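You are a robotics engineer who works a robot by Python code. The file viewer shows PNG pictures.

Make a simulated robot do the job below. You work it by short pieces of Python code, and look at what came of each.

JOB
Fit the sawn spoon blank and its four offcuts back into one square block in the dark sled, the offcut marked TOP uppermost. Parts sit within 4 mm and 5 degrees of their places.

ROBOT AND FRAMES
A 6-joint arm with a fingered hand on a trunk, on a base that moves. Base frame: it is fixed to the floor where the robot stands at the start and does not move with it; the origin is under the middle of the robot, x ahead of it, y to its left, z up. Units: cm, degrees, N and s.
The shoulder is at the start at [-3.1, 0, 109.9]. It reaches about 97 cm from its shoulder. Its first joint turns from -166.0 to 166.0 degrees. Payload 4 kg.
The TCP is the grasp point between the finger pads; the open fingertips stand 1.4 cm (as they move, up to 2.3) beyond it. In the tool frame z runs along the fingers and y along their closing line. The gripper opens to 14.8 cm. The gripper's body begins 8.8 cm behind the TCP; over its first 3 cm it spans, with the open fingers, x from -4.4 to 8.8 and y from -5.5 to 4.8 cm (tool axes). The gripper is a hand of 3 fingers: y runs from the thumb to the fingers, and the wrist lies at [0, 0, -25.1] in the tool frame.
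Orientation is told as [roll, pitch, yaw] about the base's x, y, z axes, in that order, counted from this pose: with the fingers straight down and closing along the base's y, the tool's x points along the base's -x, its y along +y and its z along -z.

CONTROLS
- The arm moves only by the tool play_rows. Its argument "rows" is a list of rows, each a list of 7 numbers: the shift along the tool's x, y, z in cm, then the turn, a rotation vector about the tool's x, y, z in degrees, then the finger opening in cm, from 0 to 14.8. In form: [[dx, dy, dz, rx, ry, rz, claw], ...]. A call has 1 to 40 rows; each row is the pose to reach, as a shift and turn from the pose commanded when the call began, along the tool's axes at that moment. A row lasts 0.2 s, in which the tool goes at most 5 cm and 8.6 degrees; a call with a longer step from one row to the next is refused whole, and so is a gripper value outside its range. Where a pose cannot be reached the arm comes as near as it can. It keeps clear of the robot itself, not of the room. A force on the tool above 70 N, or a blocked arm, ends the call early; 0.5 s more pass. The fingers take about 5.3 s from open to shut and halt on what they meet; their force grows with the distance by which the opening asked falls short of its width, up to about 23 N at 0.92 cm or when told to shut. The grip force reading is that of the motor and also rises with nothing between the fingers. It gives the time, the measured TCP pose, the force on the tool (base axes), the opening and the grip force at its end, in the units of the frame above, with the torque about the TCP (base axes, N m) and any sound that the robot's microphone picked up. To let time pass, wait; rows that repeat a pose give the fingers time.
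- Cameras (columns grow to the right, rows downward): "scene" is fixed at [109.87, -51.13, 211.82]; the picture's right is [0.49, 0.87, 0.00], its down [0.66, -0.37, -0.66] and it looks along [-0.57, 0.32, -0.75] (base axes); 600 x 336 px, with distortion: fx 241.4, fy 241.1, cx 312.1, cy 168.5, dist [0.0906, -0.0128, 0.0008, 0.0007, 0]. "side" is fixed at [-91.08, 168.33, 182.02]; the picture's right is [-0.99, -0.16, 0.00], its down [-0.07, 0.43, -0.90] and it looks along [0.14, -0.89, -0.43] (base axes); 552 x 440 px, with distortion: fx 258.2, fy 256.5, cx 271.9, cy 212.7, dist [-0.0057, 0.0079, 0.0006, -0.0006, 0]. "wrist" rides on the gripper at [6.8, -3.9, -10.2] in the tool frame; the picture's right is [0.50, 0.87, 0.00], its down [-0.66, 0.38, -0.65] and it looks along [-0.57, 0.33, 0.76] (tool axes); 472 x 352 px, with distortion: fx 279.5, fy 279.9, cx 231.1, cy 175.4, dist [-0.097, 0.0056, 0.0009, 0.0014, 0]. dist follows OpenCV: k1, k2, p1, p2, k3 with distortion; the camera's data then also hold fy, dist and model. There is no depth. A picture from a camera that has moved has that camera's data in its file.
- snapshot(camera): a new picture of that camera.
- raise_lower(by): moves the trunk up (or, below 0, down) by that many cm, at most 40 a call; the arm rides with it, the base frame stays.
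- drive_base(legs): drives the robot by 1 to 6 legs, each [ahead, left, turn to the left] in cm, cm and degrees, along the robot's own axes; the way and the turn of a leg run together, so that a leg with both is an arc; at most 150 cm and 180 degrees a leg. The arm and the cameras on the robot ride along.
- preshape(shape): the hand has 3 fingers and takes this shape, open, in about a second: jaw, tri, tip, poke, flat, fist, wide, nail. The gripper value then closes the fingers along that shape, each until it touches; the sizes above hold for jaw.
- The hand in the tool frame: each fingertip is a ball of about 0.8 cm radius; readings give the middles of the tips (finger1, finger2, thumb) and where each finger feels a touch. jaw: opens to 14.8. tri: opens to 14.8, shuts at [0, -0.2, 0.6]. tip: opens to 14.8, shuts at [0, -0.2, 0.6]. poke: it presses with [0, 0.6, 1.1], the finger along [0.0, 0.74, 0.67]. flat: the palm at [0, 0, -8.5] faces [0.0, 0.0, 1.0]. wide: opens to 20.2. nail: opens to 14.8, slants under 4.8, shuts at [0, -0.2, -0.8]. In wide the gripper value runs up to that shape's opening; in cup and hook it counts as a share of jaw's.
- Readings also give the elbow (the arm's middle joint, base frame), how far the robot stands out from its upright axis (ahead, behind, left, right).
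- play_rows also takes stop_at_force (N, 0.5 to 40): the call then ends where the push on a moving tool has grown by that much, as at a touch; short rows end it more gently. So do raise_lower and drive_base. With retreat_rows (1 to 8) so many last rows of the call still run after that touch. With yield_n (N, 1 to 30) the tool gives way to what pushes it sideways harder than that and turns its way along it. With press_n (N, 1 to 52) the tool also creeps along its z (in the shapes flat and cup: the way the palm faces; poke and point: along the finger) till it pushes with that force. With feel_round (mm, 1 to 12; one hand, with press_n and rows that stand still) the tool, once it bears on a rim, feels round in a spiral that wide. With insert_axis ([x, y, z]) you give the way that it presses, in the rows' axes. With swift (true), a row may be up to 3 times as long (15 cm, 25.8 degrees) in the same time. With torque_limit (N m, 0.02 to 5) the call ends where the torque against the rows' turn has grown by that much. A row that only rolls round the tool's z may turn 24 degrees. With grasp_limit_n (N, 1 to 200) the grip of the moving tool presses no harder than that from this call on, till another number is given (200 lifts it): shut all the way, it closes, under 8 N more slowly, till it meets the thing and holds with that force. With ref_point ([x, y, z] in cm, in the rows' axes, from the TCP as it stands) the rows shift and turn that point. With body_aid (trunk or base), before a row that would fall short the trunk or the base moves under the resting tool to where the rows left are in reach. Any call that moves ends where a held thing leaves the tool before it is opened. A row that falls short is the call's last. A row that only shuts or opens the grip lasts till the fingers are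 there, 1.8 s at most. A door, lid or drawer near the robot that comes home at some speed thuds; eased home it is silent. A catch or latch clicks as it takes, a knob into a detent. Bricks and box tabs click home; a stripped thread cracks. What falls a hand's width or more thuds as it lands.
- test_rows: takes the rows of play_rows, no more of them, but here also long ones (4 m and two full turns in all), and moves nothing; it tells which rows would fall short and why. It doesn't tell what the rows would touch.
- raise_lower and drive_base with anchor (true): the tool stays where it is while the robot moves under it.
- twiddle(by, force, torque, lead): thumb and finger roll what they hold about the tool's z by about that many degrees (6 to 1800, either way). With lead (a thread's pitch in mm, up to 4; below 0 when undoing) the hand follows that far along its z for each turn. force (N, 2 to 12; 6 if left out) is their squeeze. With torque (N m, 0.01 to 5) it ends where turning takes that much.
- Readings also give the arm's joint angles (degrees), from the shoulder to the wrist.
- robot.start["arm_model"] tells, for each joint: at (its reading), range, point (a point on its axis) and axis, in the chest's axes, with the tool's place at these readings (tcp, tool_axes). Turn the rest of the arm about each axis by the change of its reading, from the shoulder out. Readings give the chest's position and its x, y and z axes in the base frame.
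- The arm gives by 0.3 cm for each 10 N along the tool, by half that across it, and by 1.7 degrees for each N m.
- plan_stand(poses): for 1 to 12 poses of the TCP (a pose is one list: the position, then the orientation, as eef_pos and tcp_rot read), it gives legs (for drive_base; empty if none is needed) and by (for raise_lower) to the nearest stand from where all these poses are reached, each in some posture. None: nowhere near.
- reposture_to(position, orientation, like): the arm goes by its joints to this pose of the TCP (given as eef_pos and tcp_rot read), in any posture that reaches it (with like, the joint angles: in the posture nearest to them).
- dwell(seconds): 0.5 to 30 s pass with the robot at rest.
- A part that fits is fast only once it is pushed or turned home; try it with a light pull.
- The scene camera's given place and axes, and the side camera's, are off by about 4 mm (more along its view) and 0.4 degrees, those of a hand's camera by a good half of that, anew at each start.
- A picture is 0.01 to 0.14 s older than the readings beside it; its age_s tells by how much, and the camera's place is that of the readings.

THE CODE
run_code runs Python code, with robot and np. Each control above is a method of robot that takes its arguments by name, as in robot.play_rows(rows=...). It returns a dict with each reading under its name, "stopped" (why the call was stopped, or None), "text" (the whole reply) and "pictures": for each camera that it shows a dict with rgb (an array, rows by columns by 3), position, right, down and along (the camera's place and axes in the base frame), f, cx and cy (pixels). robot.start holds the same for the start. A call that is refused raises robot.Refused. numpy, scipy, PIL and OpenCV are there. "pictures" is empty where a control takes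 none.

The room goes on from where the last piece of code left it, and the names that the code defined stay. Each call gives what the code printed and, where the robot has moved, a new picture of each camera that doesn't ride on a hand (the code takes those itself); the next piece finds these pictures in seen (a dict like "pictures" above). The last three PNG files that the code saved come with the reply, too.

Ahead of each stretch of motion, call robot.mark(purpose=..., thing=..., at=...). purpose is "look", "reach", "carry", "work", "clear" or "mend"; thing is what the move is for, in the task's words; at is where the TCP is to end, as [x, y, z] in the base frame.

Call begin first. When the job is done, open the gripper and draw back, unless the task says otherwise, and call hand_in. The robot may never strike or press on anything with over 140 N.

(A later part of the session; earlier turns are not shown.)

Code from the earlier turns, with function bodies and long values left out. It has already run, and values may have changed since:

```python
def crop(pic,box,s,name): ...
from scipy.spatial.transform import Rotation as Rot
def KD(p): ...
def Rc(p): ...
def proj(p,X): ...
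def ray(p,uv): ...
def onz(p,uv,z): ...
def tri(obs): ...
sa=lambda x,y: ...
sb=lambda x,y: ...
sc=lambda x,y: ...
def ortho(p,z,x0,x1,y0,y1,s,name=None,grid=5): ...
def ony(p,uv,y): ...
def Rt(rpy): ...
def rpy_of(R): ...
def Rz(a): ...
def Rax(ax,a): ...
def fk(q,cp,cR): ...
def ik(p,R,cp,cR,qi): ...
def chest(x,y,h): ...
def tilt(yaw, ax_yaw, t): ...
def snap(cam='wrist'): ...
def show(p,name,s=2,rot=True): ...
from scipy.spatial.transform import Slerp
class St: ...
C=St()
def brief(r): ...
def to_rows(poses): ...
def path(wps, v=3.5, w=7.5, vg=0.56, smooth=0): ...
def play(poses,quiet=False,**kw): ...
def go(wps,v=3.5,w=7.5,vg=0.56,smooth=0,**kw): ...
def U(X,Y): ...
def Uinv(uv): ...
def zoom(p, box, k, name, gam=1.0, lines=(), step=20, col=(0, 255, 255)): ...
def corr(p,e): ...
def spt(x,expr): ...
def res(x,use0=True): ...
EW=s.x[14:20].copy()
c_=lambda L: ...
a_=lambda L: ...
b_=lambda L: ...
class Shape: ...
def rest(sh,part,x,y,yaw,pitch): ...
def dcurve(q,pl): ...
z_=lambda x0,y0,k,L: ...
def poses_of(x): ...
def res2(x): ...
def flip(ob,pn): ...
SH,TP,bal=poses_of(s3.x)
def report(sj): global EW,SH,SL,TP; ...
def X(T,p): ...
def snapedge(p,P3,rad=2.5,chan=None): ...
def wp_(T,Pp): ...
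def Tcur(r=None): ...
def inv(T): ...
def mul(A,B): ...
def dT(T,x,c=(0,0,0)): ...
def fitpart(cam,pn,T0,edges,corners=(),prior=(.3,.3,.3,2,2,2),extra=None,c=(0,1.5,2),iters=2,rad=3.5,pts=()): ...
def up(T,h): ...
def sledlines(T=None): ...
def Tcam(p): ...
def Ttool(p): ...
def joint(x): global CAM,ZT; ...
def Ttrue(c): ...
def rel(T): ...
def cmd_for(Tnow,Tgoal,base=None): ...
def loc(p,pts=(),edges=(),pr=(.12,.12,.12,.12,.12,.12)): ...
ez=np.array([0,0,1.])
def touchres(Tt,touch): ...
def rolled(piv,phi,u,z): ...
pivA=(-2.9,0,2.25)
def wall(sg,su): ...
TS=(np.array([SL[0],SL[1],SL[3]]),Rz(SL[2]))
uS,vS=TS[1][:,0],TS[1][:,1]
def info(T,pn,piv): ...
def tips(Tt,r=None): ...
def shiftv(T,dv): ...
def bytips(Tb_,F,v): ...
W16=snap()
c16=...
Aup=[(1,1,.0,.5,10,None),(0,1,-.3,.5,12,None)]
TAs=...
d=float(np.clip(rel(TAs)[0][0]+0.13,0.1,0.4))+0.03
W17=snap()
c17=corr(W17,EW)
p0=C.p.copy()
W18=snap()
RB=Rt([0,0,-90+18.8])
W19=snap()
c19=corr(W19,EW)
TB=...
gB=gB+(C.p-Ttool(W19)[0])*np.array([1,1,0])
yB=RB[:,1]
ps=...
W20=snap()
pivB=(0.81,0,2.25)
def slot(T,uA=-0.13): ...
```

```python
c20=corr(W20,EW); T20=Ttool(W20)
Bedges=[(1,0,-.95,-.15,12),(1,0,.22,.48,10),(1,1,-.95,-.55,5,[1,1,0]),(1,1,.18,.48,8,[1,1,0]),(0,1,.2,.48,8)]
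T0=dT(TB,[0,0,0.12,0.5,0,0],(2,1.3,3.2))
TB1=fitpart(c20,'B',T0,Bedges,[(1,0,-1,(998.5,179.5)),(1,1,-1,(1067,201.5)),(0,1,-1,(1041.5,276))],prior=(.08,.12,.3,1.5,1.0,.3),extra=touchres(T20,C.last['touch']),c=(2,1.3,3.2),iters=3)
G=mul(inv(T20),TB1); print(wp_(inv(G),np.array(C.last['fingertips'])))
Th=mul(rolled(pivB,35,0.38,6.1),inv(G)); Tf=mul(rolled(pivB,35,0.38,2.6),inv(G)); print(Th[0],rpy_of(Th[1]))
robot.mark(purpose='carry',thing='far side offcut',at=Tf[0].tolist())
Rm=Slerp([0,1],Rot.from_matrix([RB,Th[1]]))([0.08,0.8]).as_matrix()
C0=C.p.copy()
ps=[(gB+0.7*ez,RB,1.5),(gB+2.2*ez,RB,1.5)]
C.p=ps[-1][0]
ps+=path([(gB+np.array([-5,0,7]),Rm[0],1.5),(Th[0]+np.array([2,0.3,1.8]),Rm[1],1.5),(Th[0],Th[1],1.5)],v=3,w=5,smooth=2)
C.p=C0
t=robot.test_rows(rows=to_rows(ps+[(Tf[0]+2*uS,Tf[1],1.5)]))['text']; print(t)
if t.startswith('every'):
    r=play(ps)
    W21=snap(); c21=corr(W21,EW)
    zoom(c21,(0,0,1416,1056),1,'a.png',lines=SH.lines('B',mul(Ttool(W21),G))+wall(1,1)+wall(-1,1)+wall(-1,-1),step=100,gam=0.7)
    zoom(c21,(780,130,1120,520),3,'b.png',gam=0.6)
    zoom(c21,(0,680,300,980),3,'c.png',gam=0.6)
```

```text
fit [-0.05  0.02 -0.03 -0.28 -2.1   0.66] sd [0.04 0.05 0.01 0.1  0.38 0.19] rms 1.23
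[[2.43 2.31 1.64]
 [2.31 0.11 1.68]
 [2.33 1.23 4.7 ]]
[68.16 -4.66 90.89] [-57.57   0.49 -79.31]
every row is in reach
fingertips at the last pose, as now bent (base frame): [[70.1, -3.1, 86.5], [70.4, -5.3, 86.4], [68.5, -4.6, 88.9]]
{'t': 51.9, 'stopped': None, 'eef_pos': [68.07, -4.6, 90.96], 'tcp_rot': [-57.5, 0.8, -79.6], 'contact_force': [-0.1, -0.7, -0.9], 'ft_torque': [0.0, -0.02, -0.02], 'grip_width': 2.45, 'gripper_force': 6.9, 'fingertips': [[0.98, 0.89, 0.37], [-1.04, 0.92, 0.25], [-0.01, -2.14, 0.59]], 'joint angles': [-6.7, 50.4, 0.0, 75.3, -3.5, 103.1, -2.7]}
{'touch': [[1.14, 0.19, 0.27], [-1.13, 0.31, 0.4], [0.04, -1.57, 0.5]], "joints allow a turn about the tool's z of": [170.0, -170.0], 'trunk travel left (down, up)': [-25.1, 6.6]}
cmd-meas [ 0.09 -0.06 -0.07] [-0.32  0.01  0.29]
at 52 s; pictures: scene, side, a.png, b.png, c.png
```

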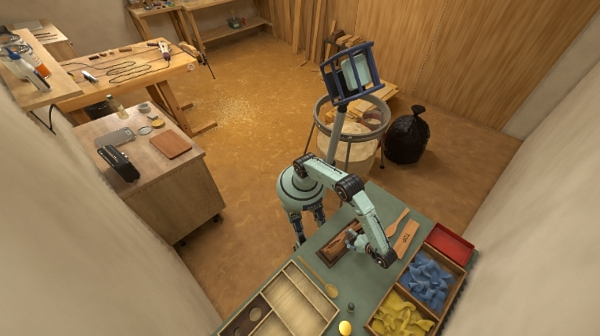

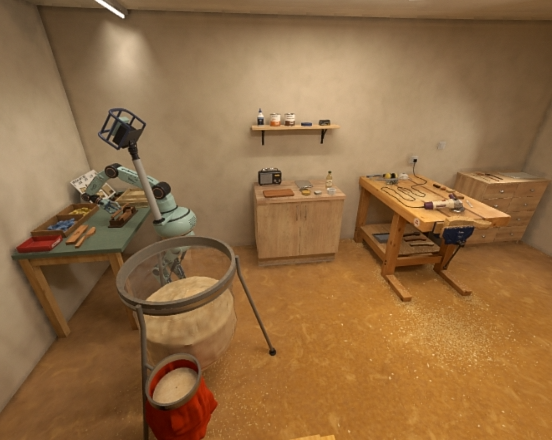

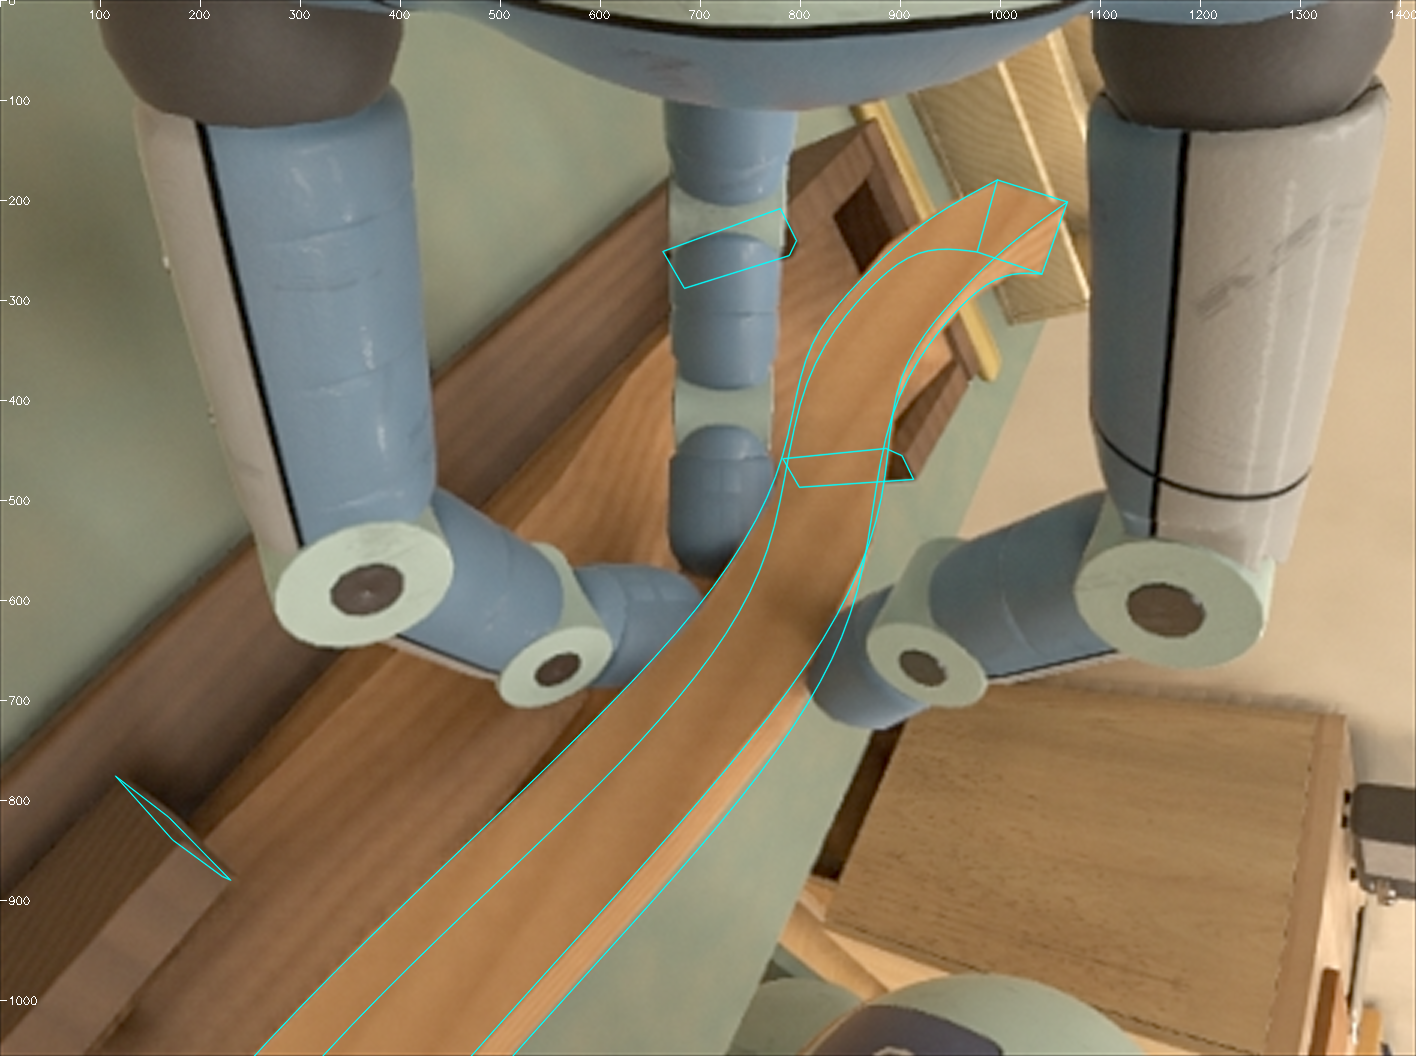

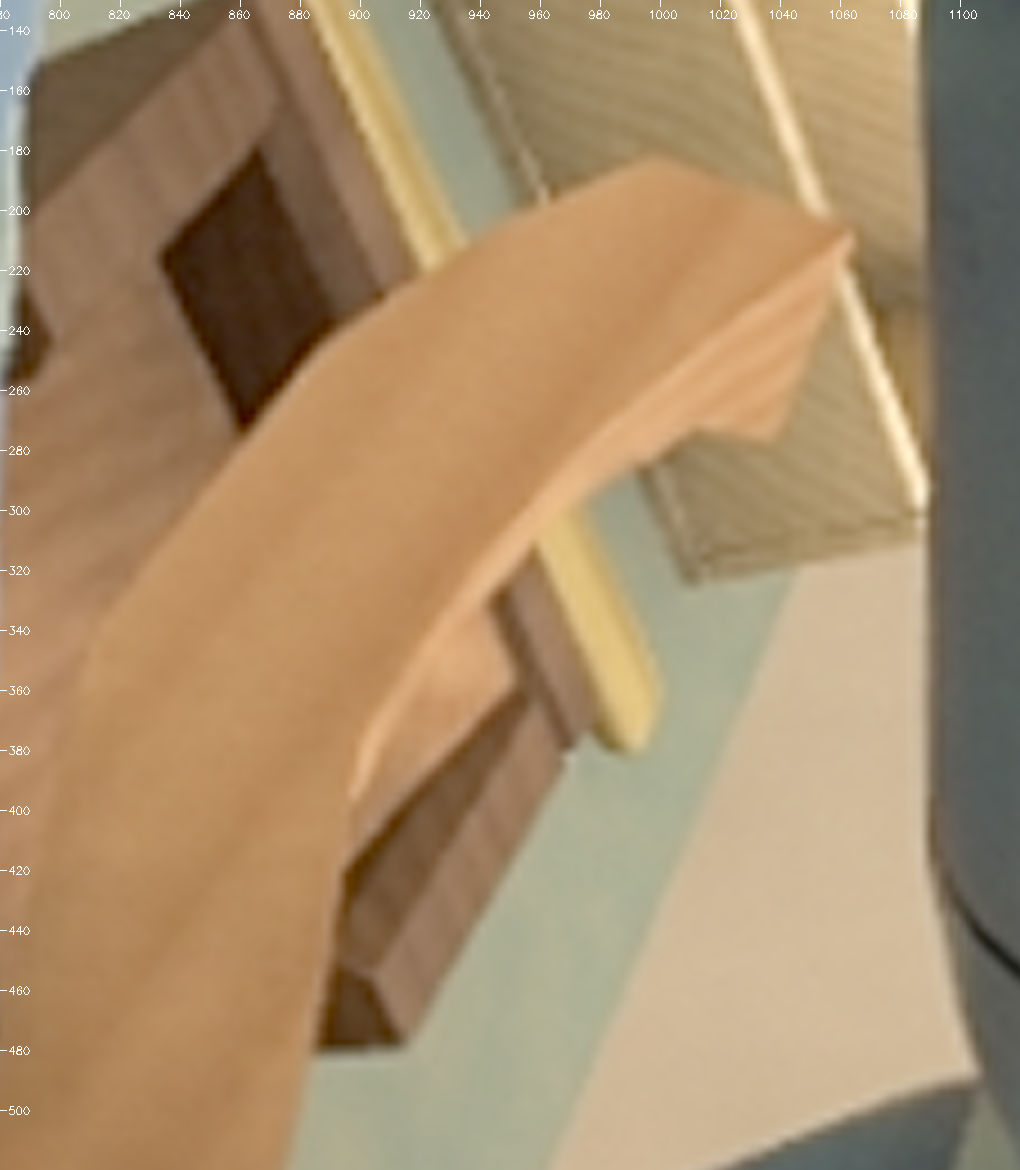

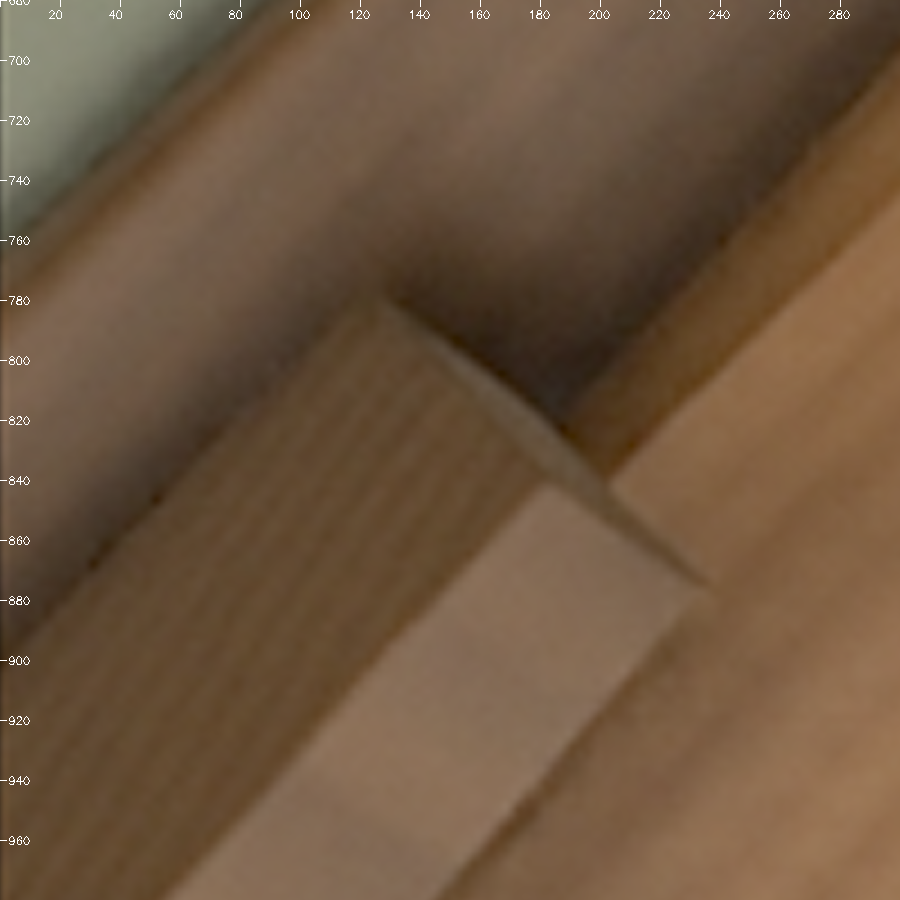

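```python
c21=loc(W21,[('o,c,H',183,839),('o,c,0',125,776),('a,c,H-hc',238,877),('a,-b,H-hc',866.7,178),('-o,-c,H',916.3,479),('-o,-p,H',978,372),('o,-p,H',875,118)])
Tt=Ttrue(c21); print(Tt[0],rpy_of(Tt[1]),C.p,rpy_of(C.R))
TB2=fitpart(c21,'B',mul(Tt,G),[(0,1,.2,.48,8),(1,0,.22,.3,4,[1,1,0])],[(1,0,-1,(998.3,181)),(1,1,-1,(1065,205)),(0,1,-1,(1038.7,277.5))],prior=(.08,.05,.08,.5,1,.3),extra=touchres(Tt,C.last['touch']),c=(2,1.3,3.2))
info(TB2,'B',pivB); print(tips(Tt))
G=mul(inv(Tt),TB2)
for phi,u,h in ((36,0.38,2.65),(38,.4,2.6)):
    print(slot(rolled(pivB,phi,u,h))); print(tips(cmd_for(TB2,rolled(pivB,phi,u,h),Tt)))
zoom(c21,(0,0,1416,1056),1,'a.png',lines=SH.lines('B',TB2)+wall(1,1)+wall(-1,1)+wall(-1,-1),step=100,gam=0.7)
```

```text
loc [ 0.06  0.02 -0.13  0.04 -0.03  0.02] rms 0.94
[68.06 -4.58 91.06] [-57.59   0.91 -79.55] [68.16 -4.66 90.89] [-57.57   0.49 -79.31]
fit [-0.01 -0.01 -0.01 -0.02 -2.64 -0.27] sd [0.05 0.05 0.02 0.11 0.66 0.22] rms 1.18
rot [  0.4  -37.63  -0.63] pivot line [  0.26 -12.89   6.1 ] [0.36 0.11 6.23] [ 0.47 13.1   6.36]
bowl min [ -0.91 -12.92   6.06] max [ 2.58 -8.9   8.83]
mid min [-0.78 -1.42  6.01] max [2.21 4.1  8.99]
handle min [0.22 8.57 5.56] max [ 2.92 13.1   8.25]
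gap over bottom 3.86
[[1.88 2.24 6.72]
 [1.93 0.22 6.73]
 [0.04 1.27 9.14]]
{'toA_tip': 0.24, 'toA_mid': 0.28, 'wall_bowl': 0.34, 'wall_handle': 0.19, 'floor': 0.37}
[[1.89 2.15 3.07]
 [1.96 0.13 3.1 ]
 [0.13 1.19 5.56]]
{'toA_tip': 0.11, 'toA_mid': 0.15, 'wall_bowl': 0.34, 'wall_handle': 0.18, 'floor': 0.32}
[[1.89 2.15 3.08]
 [1.96 0.13 3.1 ]
 [0.05 1.19 5.5 ]]
at 52 s; pictures: a.png
```

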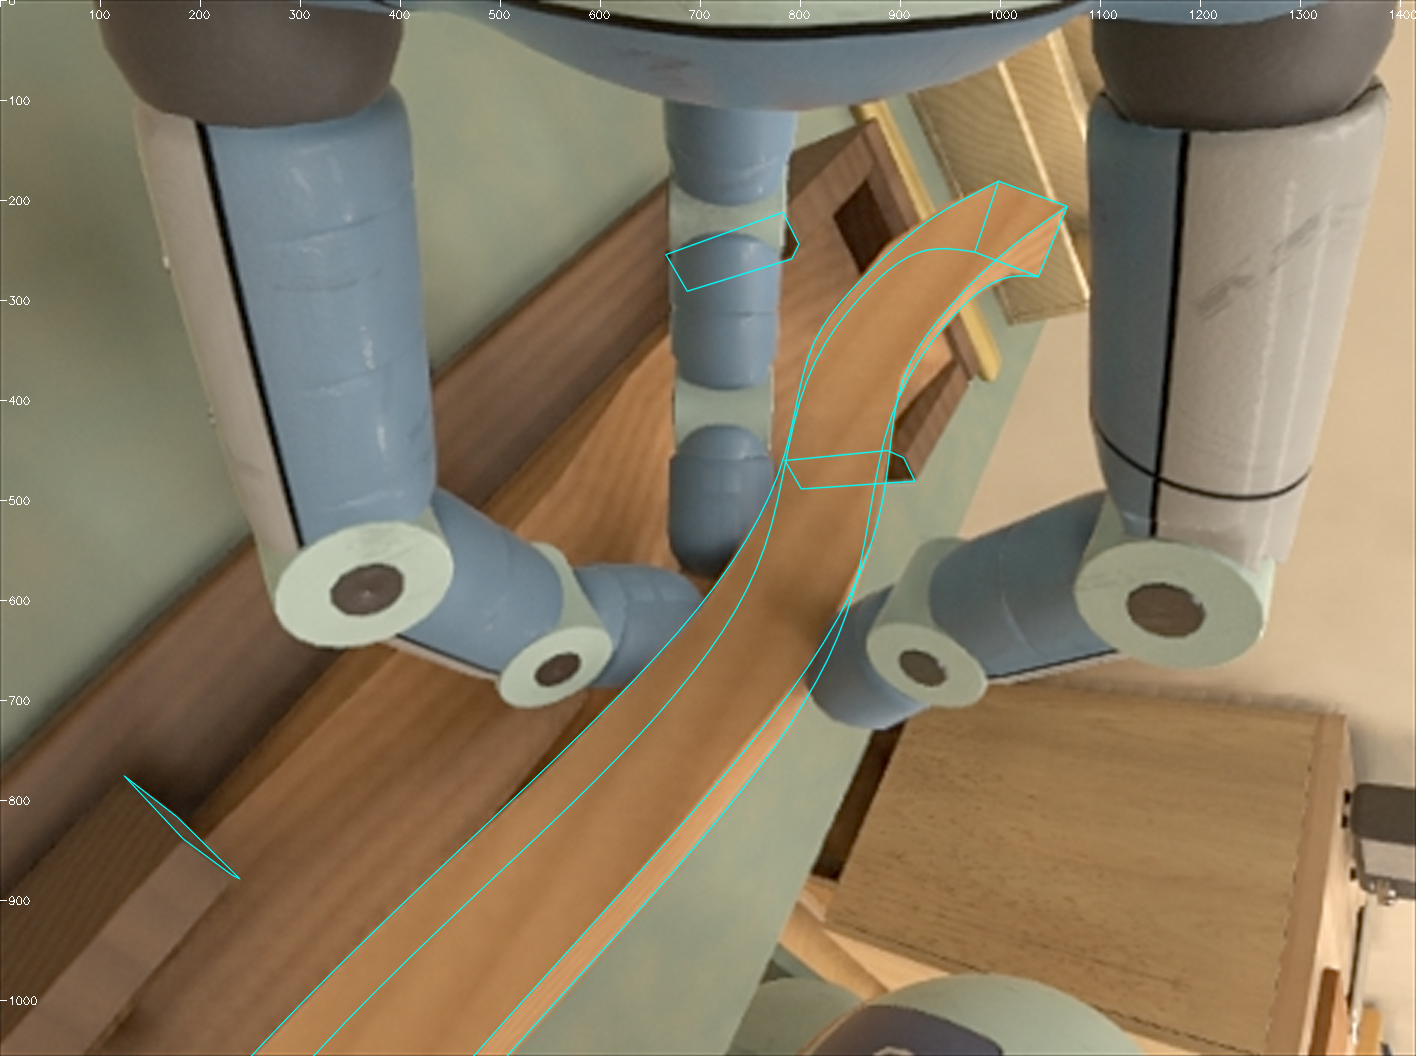

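```python
b1=cmd_for(TB2,rolled(pivB,37,0.38,5.2)); b2=cmd_for(TB2,shiftv(rolled(pivB,37,0.40,2.63),-0.03))
OFF=C.p-Tt[0]; ROFF=Tt[1]@C.R.T
robot.mark(purpose='carry',thing='far side offcut',at=b2[0].tolist())
r=go([(*b1,1.5),(*b2,1.5)],v=0.5,stop_at_force=4)
W22=snap(); c22=corr(W22,EW)
zoom(c22,(0,0,1416,1056),1,'a.png',lines=SH.lines('B',mul(Ttool(W22),G))+wall(1,1)+wall(-1,1)+wall(-1,-1),step=100,gam=0.7)
info(mul(Ttool(W22),G),'B',pivB); print(tips(Ttool(W22)),tips(Tcur()))
```

```text
{'t': 54.4, 'stopped': "stopped in row 8: the force on the tool changed by as much as was asked; the commanded pose now lies on the row's line, as far along as the tool got", 'eef_pos': [68.1, -4.77, 87.33], 'tcp_rot': [-57.9, 0.1, -79.1], 'contact_force': [0.4, -0.2, 1.2], 'ft_torque': [-0.01, 0.0, -0.01], 'grip_width': 2.45, 'gripper_force': 6.9, 'fingertips': [[0.96, 0.78, 0.28], [-1.02, 0.8, 0.3], [0.04, -2.18, 0.54]], 'joint angles': [-6.8, 54.7, 0.0, 73.5, -4.2, 101.1, -2.3]}
{'touch': [[1.07, 0.28, 0.44], [-1.07, 0.47, 0.55], [0.02, -1.65, 0.53]], "joints allow a turn about the tool's z of": [170.0, -170.0], 'trunk travel left (down, up)': [-25.1, 6.6], 'stopped in row 8': "the force on the tool changed by as much as was asked; the commanded pose now lies on the row's line, as far along as the tool got"}
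cmd-meas [0. 0. 0.] [0. 0. 0.]
rot [ -0.22 -37.18   0.04] pivot line [  0.32 -13.13   2.63] [ 0.32 -0.14  2.58] [ 0.33 12.86  2.53]
bowl min [ -0.84 -13.13   2.59] max [ 2.66 -8.62  5.35]
mid min [-0.81 -1.64  2.38] max [2.19 3.87 5.32]
handle min [0.18 8.86 1.73] max [ 2.79 12.86  4.42]
gap over bottom 0.32
[[1.84 2.   3.17]
 [1.79 0.02 3.13]
 [0.03 1.11 5.54]] [[1.88 2.02 3.11]
 [1.83 0.04 3.08]
 [0.06 1.14 5.48]]
at 54 s; pictures: scene, side, a.png
```

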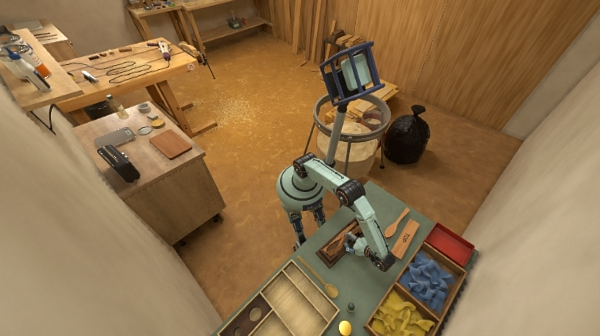

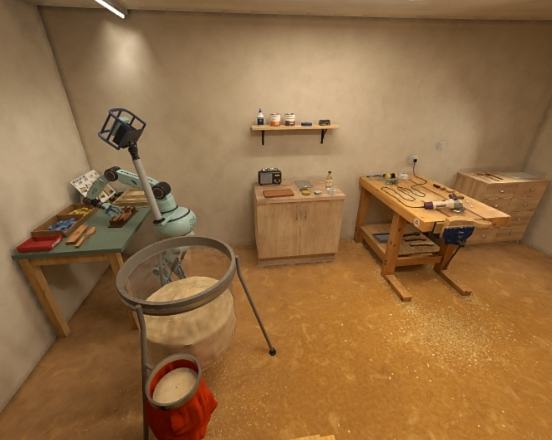

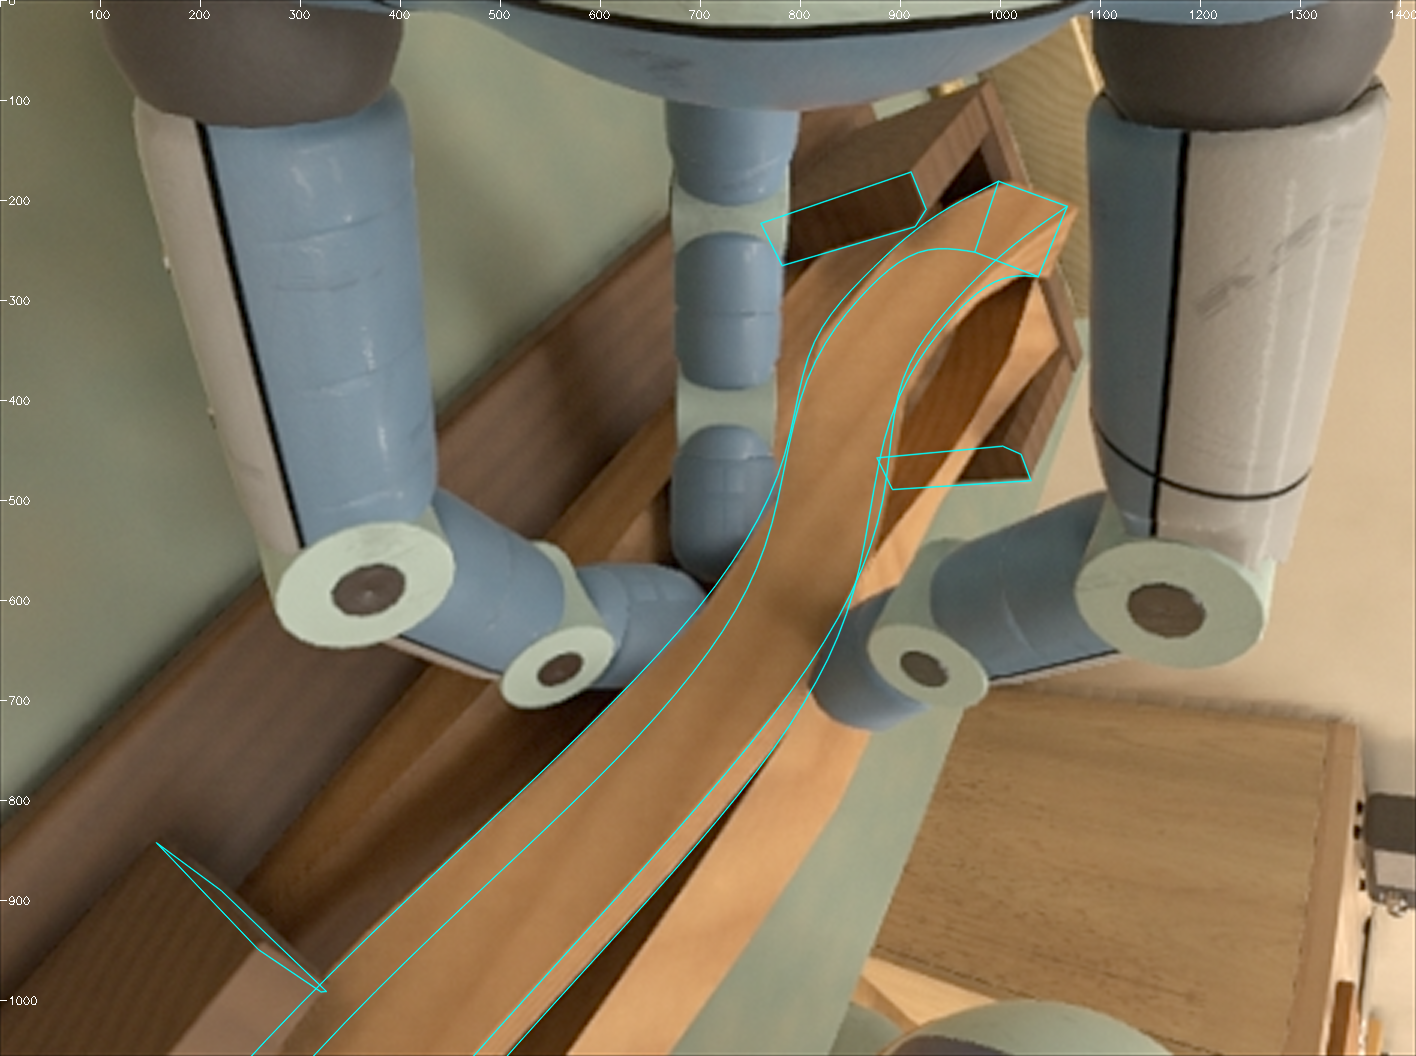

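```python
Tn=Ttool(W22); C.p=(Tn[0]+Tcur()[0]+b2[0]-OFF)/3; C.R=Tn[1]
ps=[bytips(a,b,1.12) for a,b in [((-0.1,5.62),(2.0,3.1)),((-0.15,5.6),(2.25,3.1)),((-0.2,5.55),(2.6,3.1)),((-0.25,5.5),(2.95,3.1)),((-0.3,5.45),(3.3,3.1)),((-0.3,5.4),(3.65,3.1)),((-0.3,5.3),(4.0,3.15)),((-0.3,5.2),(4.25,3.3))]]
print(np.array(to_rows(ps)))
robot.mark(purpose='work',thing='far side offcut',at=ps[-1][0].tolist())
r=play(ps)
W23=snap(); c23=corr(W23,EW)
zoom(c23,(0,0,1416,1056),1,'a.png',lines=SH.lines('B',rolled(pivB,0,0.4,2.25))+wall(1,1)+wall(-1,1)+wall(-1,-1),step=100,gam=0.7)
zoom(c23,(0,0,1416,1056),1,'b.png',step=100,gam=0.7)
print(tips(Ttool(W23)))
```

```text
[[  0.04  -0.26  -0.25  -7.82  -1.18  -0.71   2.77]
 [  0.05  -0.21  -0.37 -11.84  -1.15  -0.75   3.02]
 [  0.05  -0.13  -0.53 -16.83  -1.12  -0.8    3.36]
 [  0.06  -0.05  -0.69 -21.14  -1.09  -0.85   3.73]
 [  0.06   0.04  -0.85 -24.88  -1.07  -0.88   4.13]
 [  0.06   0.15  -1.03 -27.8   -1.05  -0.91   4.49]
 [  0.07   0.25  -1.2  -31.45  -1.02  -0.95   4.81]
 [  0.07   0.24  -1.36 -35.35  -0.99  -0.99   4.97]]
{'t': 56.5, 'stopped': None, 'eef_pos': [69.32, -4.44, 87.81], 'tcp_rot': [-23.0, -0.1, -77.6], 'contact_force': [0.2, -0.8, -0.2], 'ft_torque': [0.01, 0.0, -0.03], 'grip_width': 5.03, 'gripper_force': 0.0, 'fingertips': [[2.87, 1.72, 0.59], [-2.78, 1.61, 0.55], [-0.05, -3.31, 0.6]], 'joint angles': [-6.6, 31.6, 0.0, 101.9, -3.9, 60.6, -3.1]}
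{"joints allow a turn about the tool's z of": [170.0, -170.0], 'trunk travel left (down, up)': [-25.1, 6.6]}
cmd-meas [0.02 0.   0.09] [ 0.17 -0.31 -0.16]
[[ 4.12  3.92  3.31]
 [ 4.06 -1.73  3.4 ]
 [-0.5   0.98  5.27]]
at 56 s; pictures: scene, side, a.png, b.png
```

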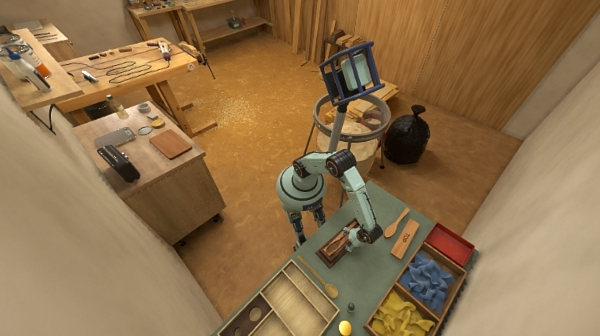

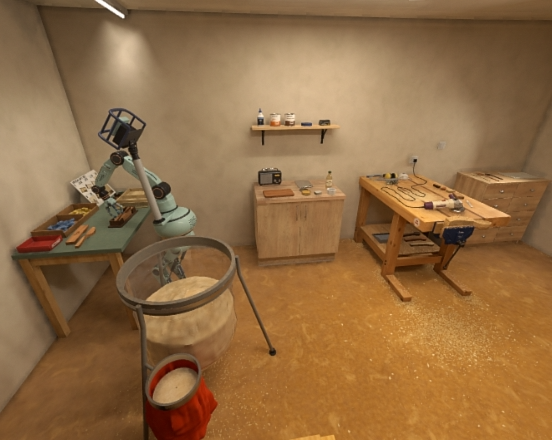

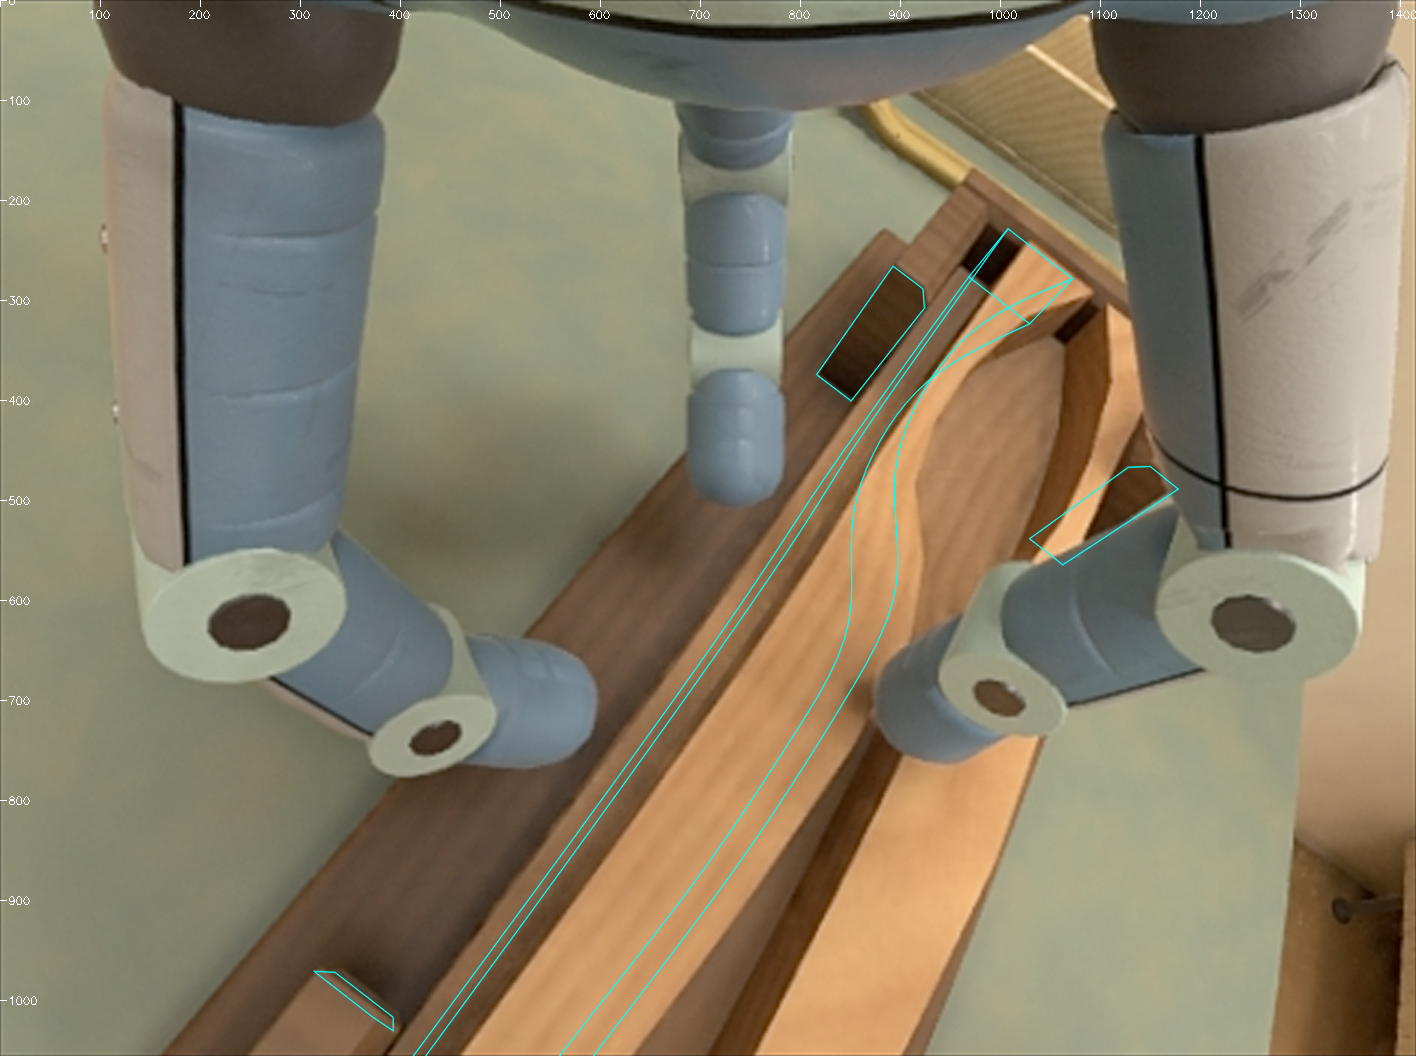

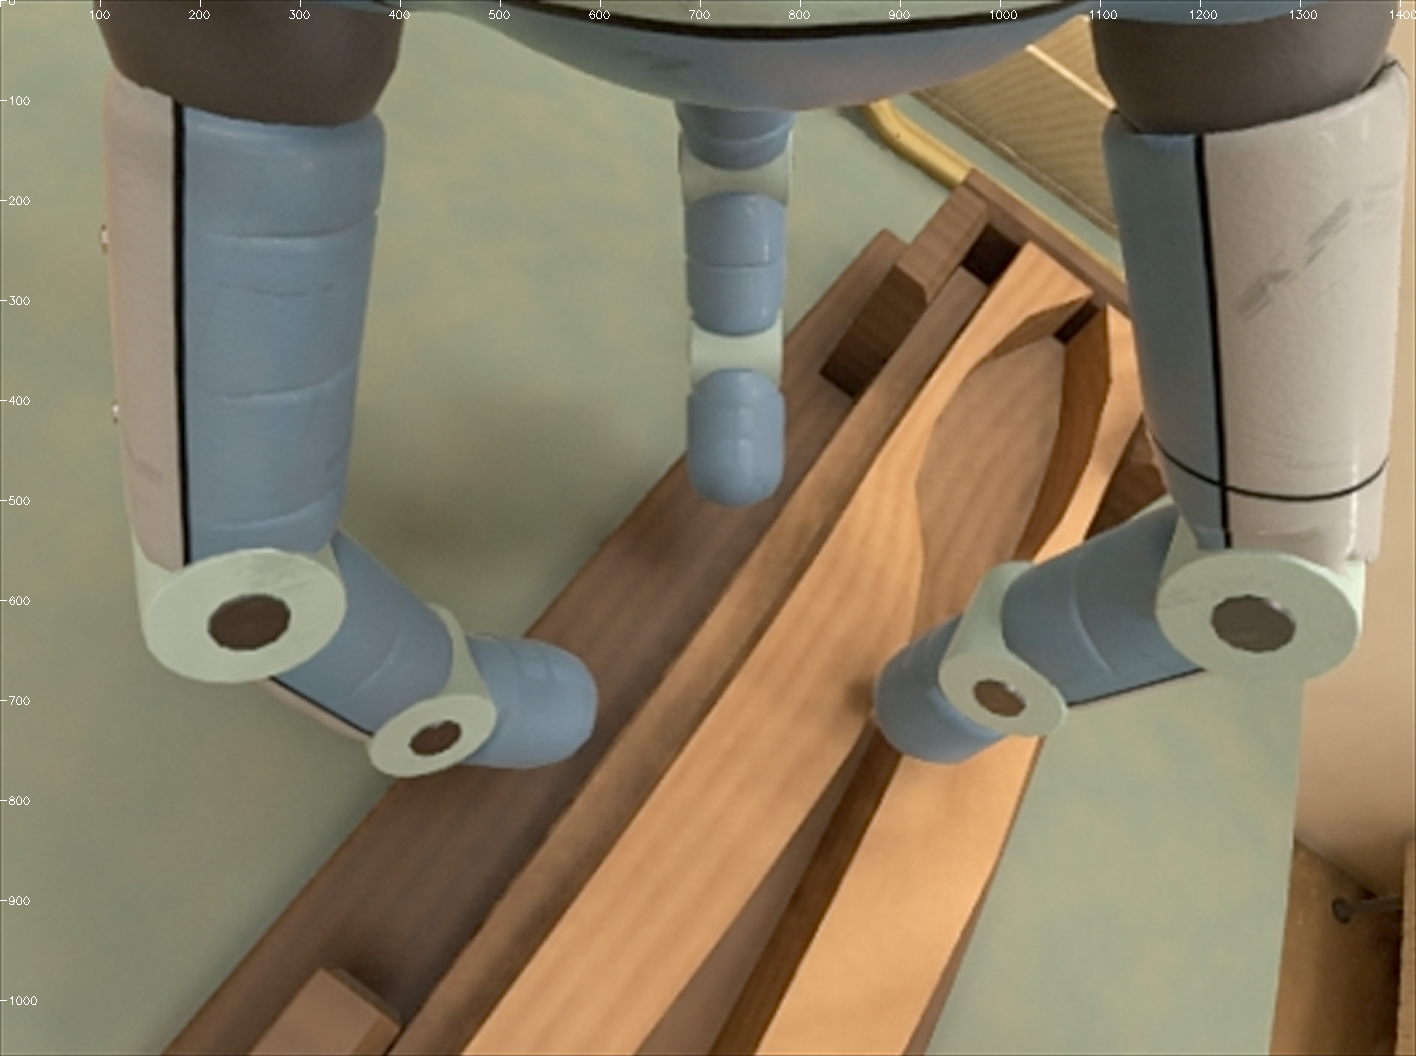

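```python
c23=loc(W23,[('o,c,H',320,966),('o,-c,H',895,264),('o,-c,0',819,372),('a,-b,H-hc',990,221),('o,-p,H',972,168),('A,-B,0',886,227)],[('A,-6,0','A,-1,0',5),('A,5,0','A,9,0',6)])
Tt=Ttrue(c23); tp=tips(Tt); print(tp)
TBs=fitpart(c23,'B',rolled(pivB,0,-0.05,2.25),[(1,1,-.8,.5,16,None),(0,1,.2,.5,8,None)],[(1,1,-1,(1028,241)),(0,1,-1,(1094,292))],prior=(.3,.2,.05,.2,.5,1),c=(2,0,2.2)); print('B',rel(TBs))
TAs=fitpart(c23,'A',rolled(pivA,0,-3.03,2.25),[(1,1,.15,.4,8,None),(0,1,.1,.4,8,None)],[(1,1,-1,(1108,304))],prior=(.3,.2,.05,.2,.5,1),c=(-2,0,2.2)); print('A',rel(TAs))
th0=tp[2]
def thumbto(u,z,v=1.3): return (C.p+TS[1]@(np.array([u,v,z])-th0),C.R,C.g)
ps=[thumbto(-0.45,4.95),thumbto(-0.42,4.75),thumbto(-0.27,4.55),thumbto(-0.1,4.42),thumbto(0.08,4.38),thumbto(0.22,4.38)]
robot.mark(purpose='work',thing='far side offcut',at=ps[-1][0].tolist())
r=play(ps,stop_at_force=6)
W24=snap(); c24=corr(W24,EW)
zoom(c24,(0,0,1416,1056),1,'a.png',lines=SH.lines('B',rolled(pivB,0,0.94,2.25))+wall(1,1)+wall(-1,1)+wall(-1,-1),step=100,gam=0.7)
zoom(c24,(0,0,1416,1056),1,'b.png',step=100,gam=0.7)
print(tips(Ttool(W24)))
```

```text
loc [ 0.06 -0.05 -0.03  0.   -0.03 -0.03] rms 0.69
[[ 4.15  4.    3.29]
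 [ 4.09 -1.65  3.38]
 [-0.47  1.06  5.24]]
fit [ 0.01  0.05  0.02 -0.04  0.08 -0.76] sd [0.02 0.08 0.04 0.19 0.44 0.07] rms 0.33
B (array([-0.85,  0.08,  0.02]), array([-0.04,  0.08, -0.76]))
fit [ 0.07  0.02 -0.    0.01  0.1   0.08] sd [0.03 0.1  0.04 0.19 0.47 0.15] rms 0.29
A (array([-0.06,  0.03, -0.  ]), array([0.01, 0.1 , 0.08]))
{'t': 58.5, 'stopped': "stopped in row 6: the force on the tool changed by as much as was asked; the commanded pose now lies on the row's line, as far along as the tool got", 'eef_pos': [69.89, -4.07, 87.31], 'tcp_rot': [-23.6, -0.1, -77.5], 'contact_force': [-1.8, -1.0, 4.5], 'ft_torque': [0.01, 0.17, 0.05], 'grip_width': 4.95, 'gripper_force': 0.1, 'fingertips': [[2.82, 1.72, 0.51], [-2.78, 1.61, 0.55], [-0.05, -3.31, 0.6]], 'joint angles': [-7.0, 33.3, 0.0, 100.1, -3.8, 61.4, -2.8]}
{'touch': [None, None, [-0.02, -2.99, 1.1]], "joints allow a turn about the tool's z of": [170.0, -170.0], 'trunk travel left (down, up)': [-25.1, 6.6], 'stopped in row 6': "the force on the tool changed by as much as was asked; the commanded pose now lies on the row's line, as far along as the tool got"}
cmd-meas [0. 0. 0.] [0. 0. 0.]
[[ 4.8   4.22  2.74]
 [ 4.7  -1.38  2.76]
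 [ 0.16  1.33  4.67]]
at 58 s; pictures: scene, side, a.png, b.png
```

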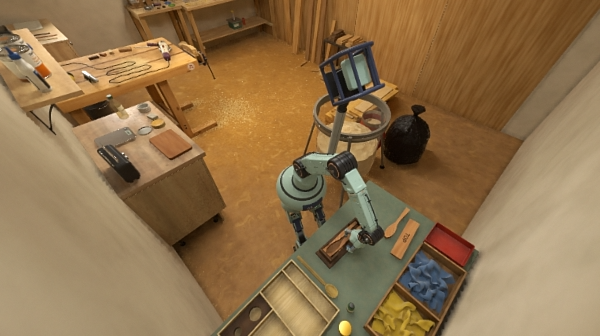

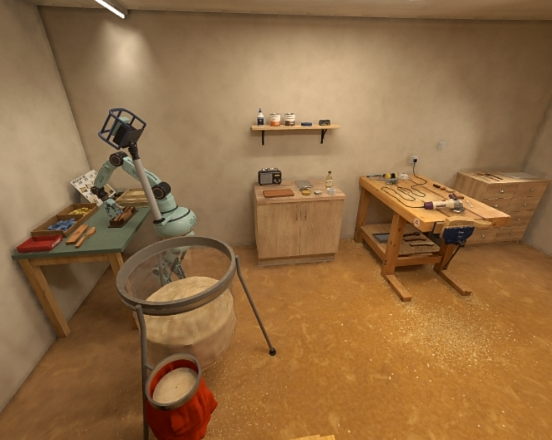

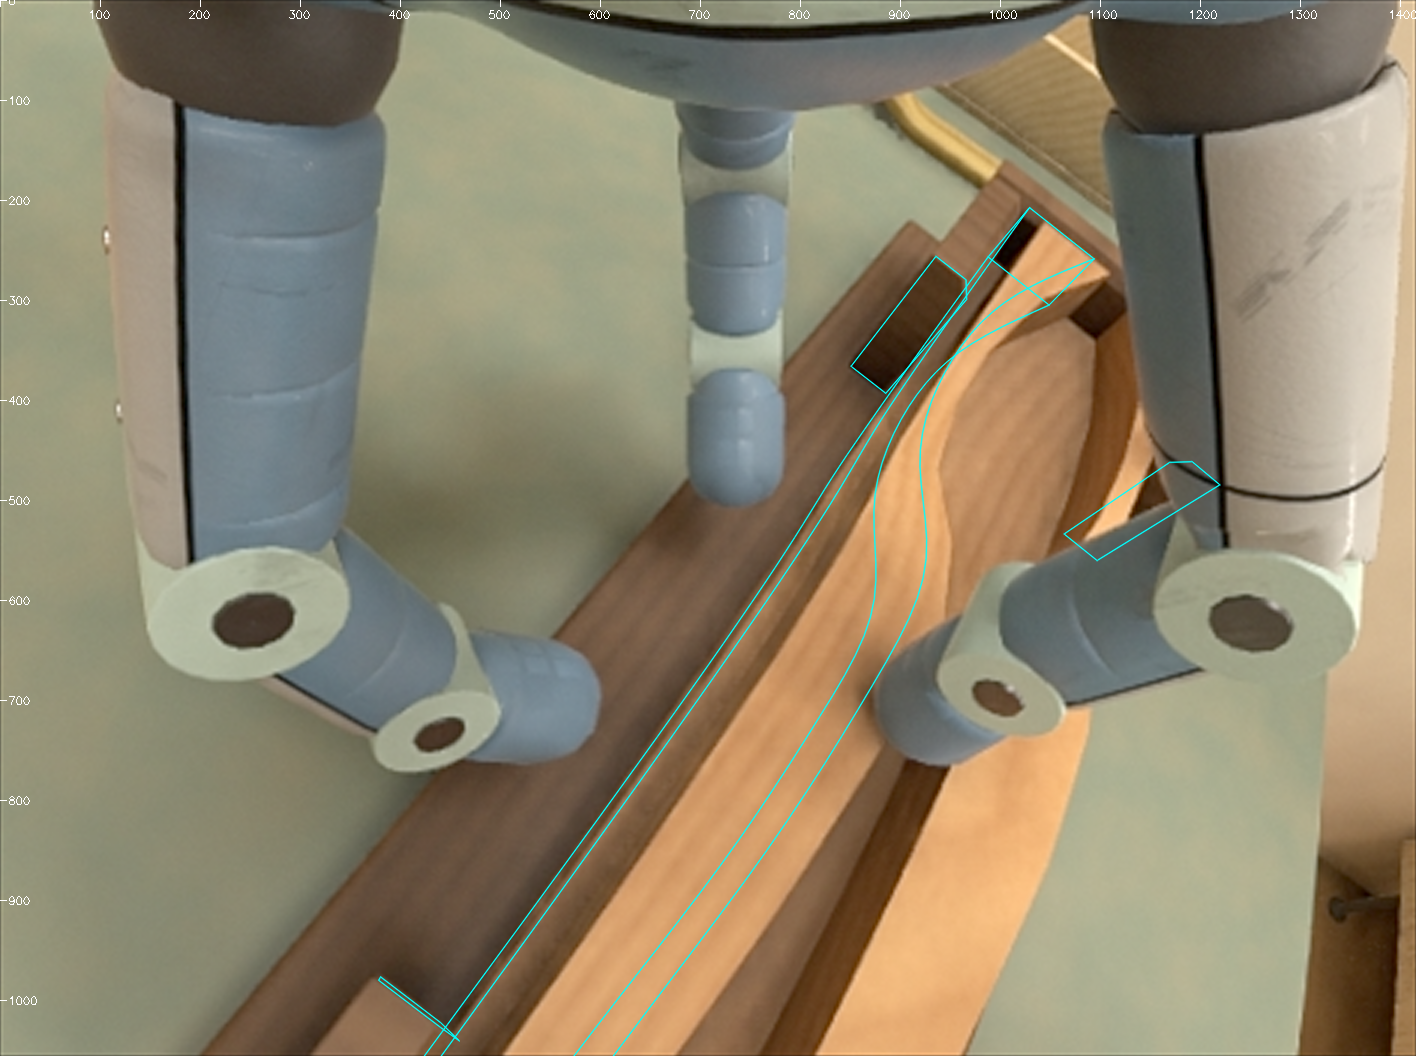

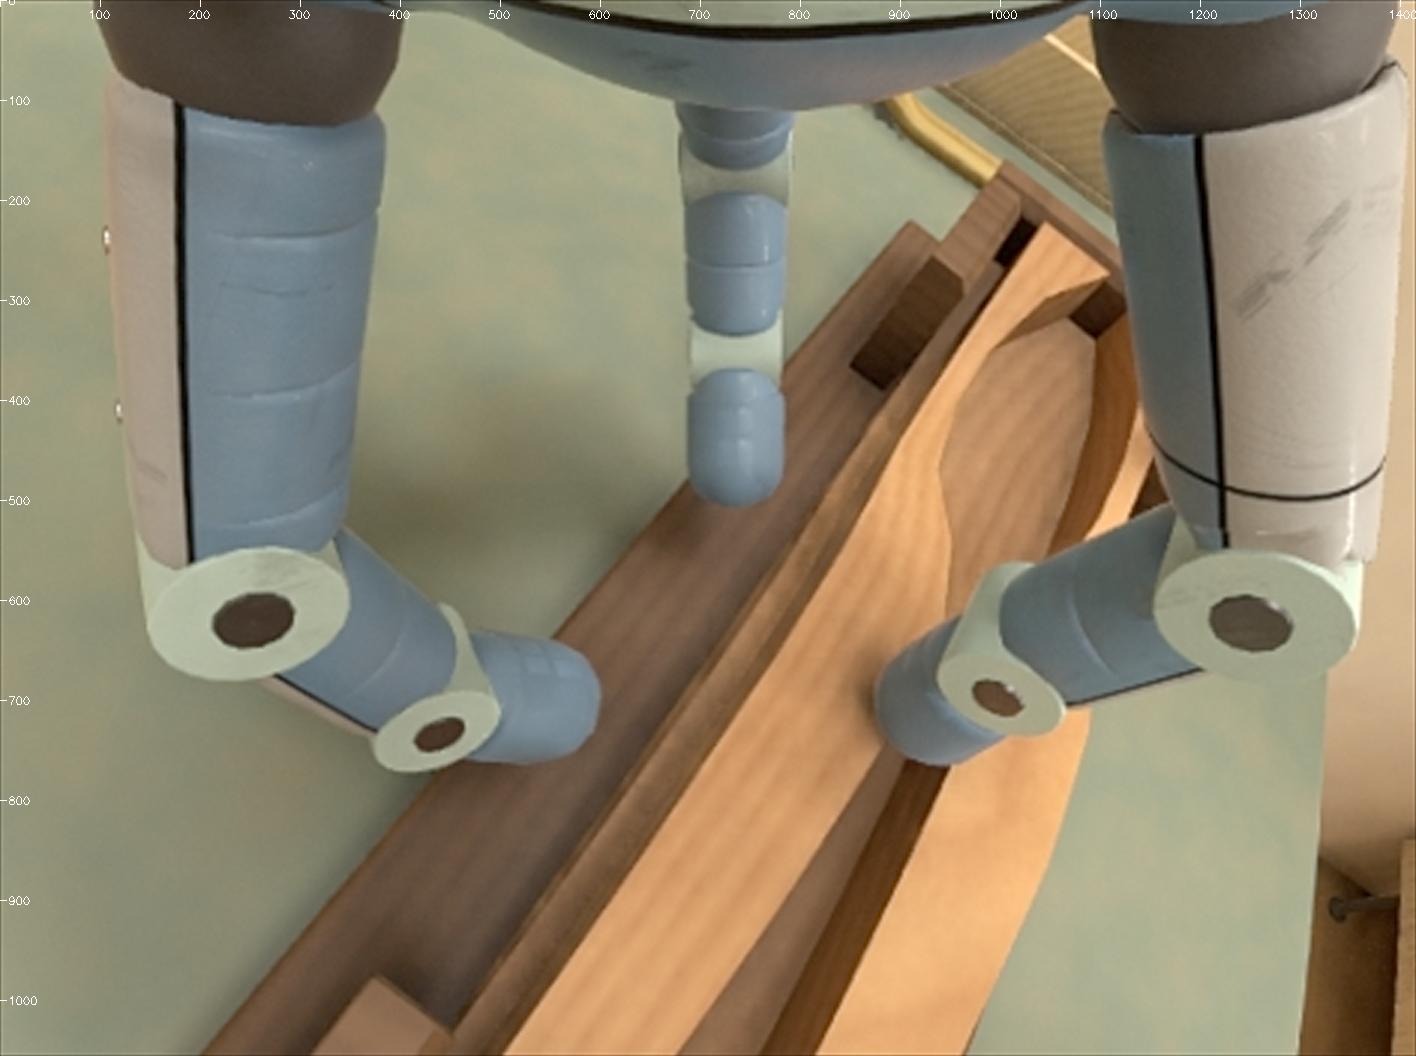

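```python
c24=loc(W24,[('o,c,H',378,978),('o,-c,H',933,254),('o,-c,0',848,363),('a,-b,H-hc',1023,213),('o,-p,H',1006,158),('A,-B,0',912,219)],[('A,-6,0','A,-1,0',5),('A,5,0','A,9,0',6)])
Tt=Ttrue(c24); tp=tips(Tt); print(tp)
TBs=fitpart(c24,'B',rolled(pivB,0,0.35,2.25),[(1,1,-.8,.5,16,None),(0,1,.2,.5,8,None)],[(1,1,-1,(1045,221)),(0,1,-1,(1112,273))],prior=(.3,.2,.05,.2,.5,1),c=(2,0,2.2)); print('B',rel(TBs))
d=float(np.clip(0.13-rel(TBs)[0][0],0.3,0.75)); print(d)
p0=C.p.copy()
r=play([(p0+d*f*uS+0.15*ez,C.R,C.g) for f in (0.0,0.3,0.6,0.85,1.0)],stop_at_force=6)
W25=snap(); c25=corr(W25,EW)
zoom(c25,(0,0,1416,1056),1,'a.png',lines=SH.lines('B',rolled(pivB,0,0.94,2.25))+wall(1,1)+wall(-1,1)+wall(-1,-1),step=100,gam=0.7)
zoom(c25,(0,0,1416,1056),1,'b.png',step=100,gam=0.7)
print(tips(Ttool(W25)))
```

```text
loc [-0.02 -0.04  0.01 -0.01  0.07  0.03] rms 0.97
[[ 4.74  4.22  2.73]
 [ 4.65 -1.38  2.75]
 [ 0.11  1.34  4.67]]
fit [-0.05  0.1   0.01 -0.05  0.14  0.12] sd [0.02 0.08 0.04 0.19 0.44 0.08] rms 0.39
B (array([-0.51,  0.09,  0.02]), array([-0.05,  0.14,  0.12]))
0.641770357316216
{'t': 59.9, 'stopped': None, 'eef_pos': [70.45, -3.86, 87.39], 'tcp_rot': [-23.3, -0.1, -77.5], 'contact_force': [-1.6, -0.5, 4.3], 'ft_torque': [-0.05, 0.14, 0.0], 'grip_width': 4.99, 'gripper_force': 0.1, 'fingertips': [[2.82, 1.72, 0.51], [-2.78, 1.61, 0.55], [-0.05, -3.31, 0.6]], 'joint angles': [-7.0, 33.7, 0.0, 99.0, -3.7, 61.7, -2.9]}
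{'touch': [None, None, [0.0, -3.12, 1.12]], "joints allow a turn about the tool's z of": [170.0, -170.0], 'trunk travel left (down, up)': [-25.1, 6.6]}
cmd-meas [ 0.07 -0.07  0.07] [-0.06  0.29 -0.  ]
[[ 5.51  4.26  2.81]
 [ 5.42 -1.34  2.82]
 [ 0.86  1.38  4.7 ]]
at 60 s; pictures: scene, side, a.png, b.png
```

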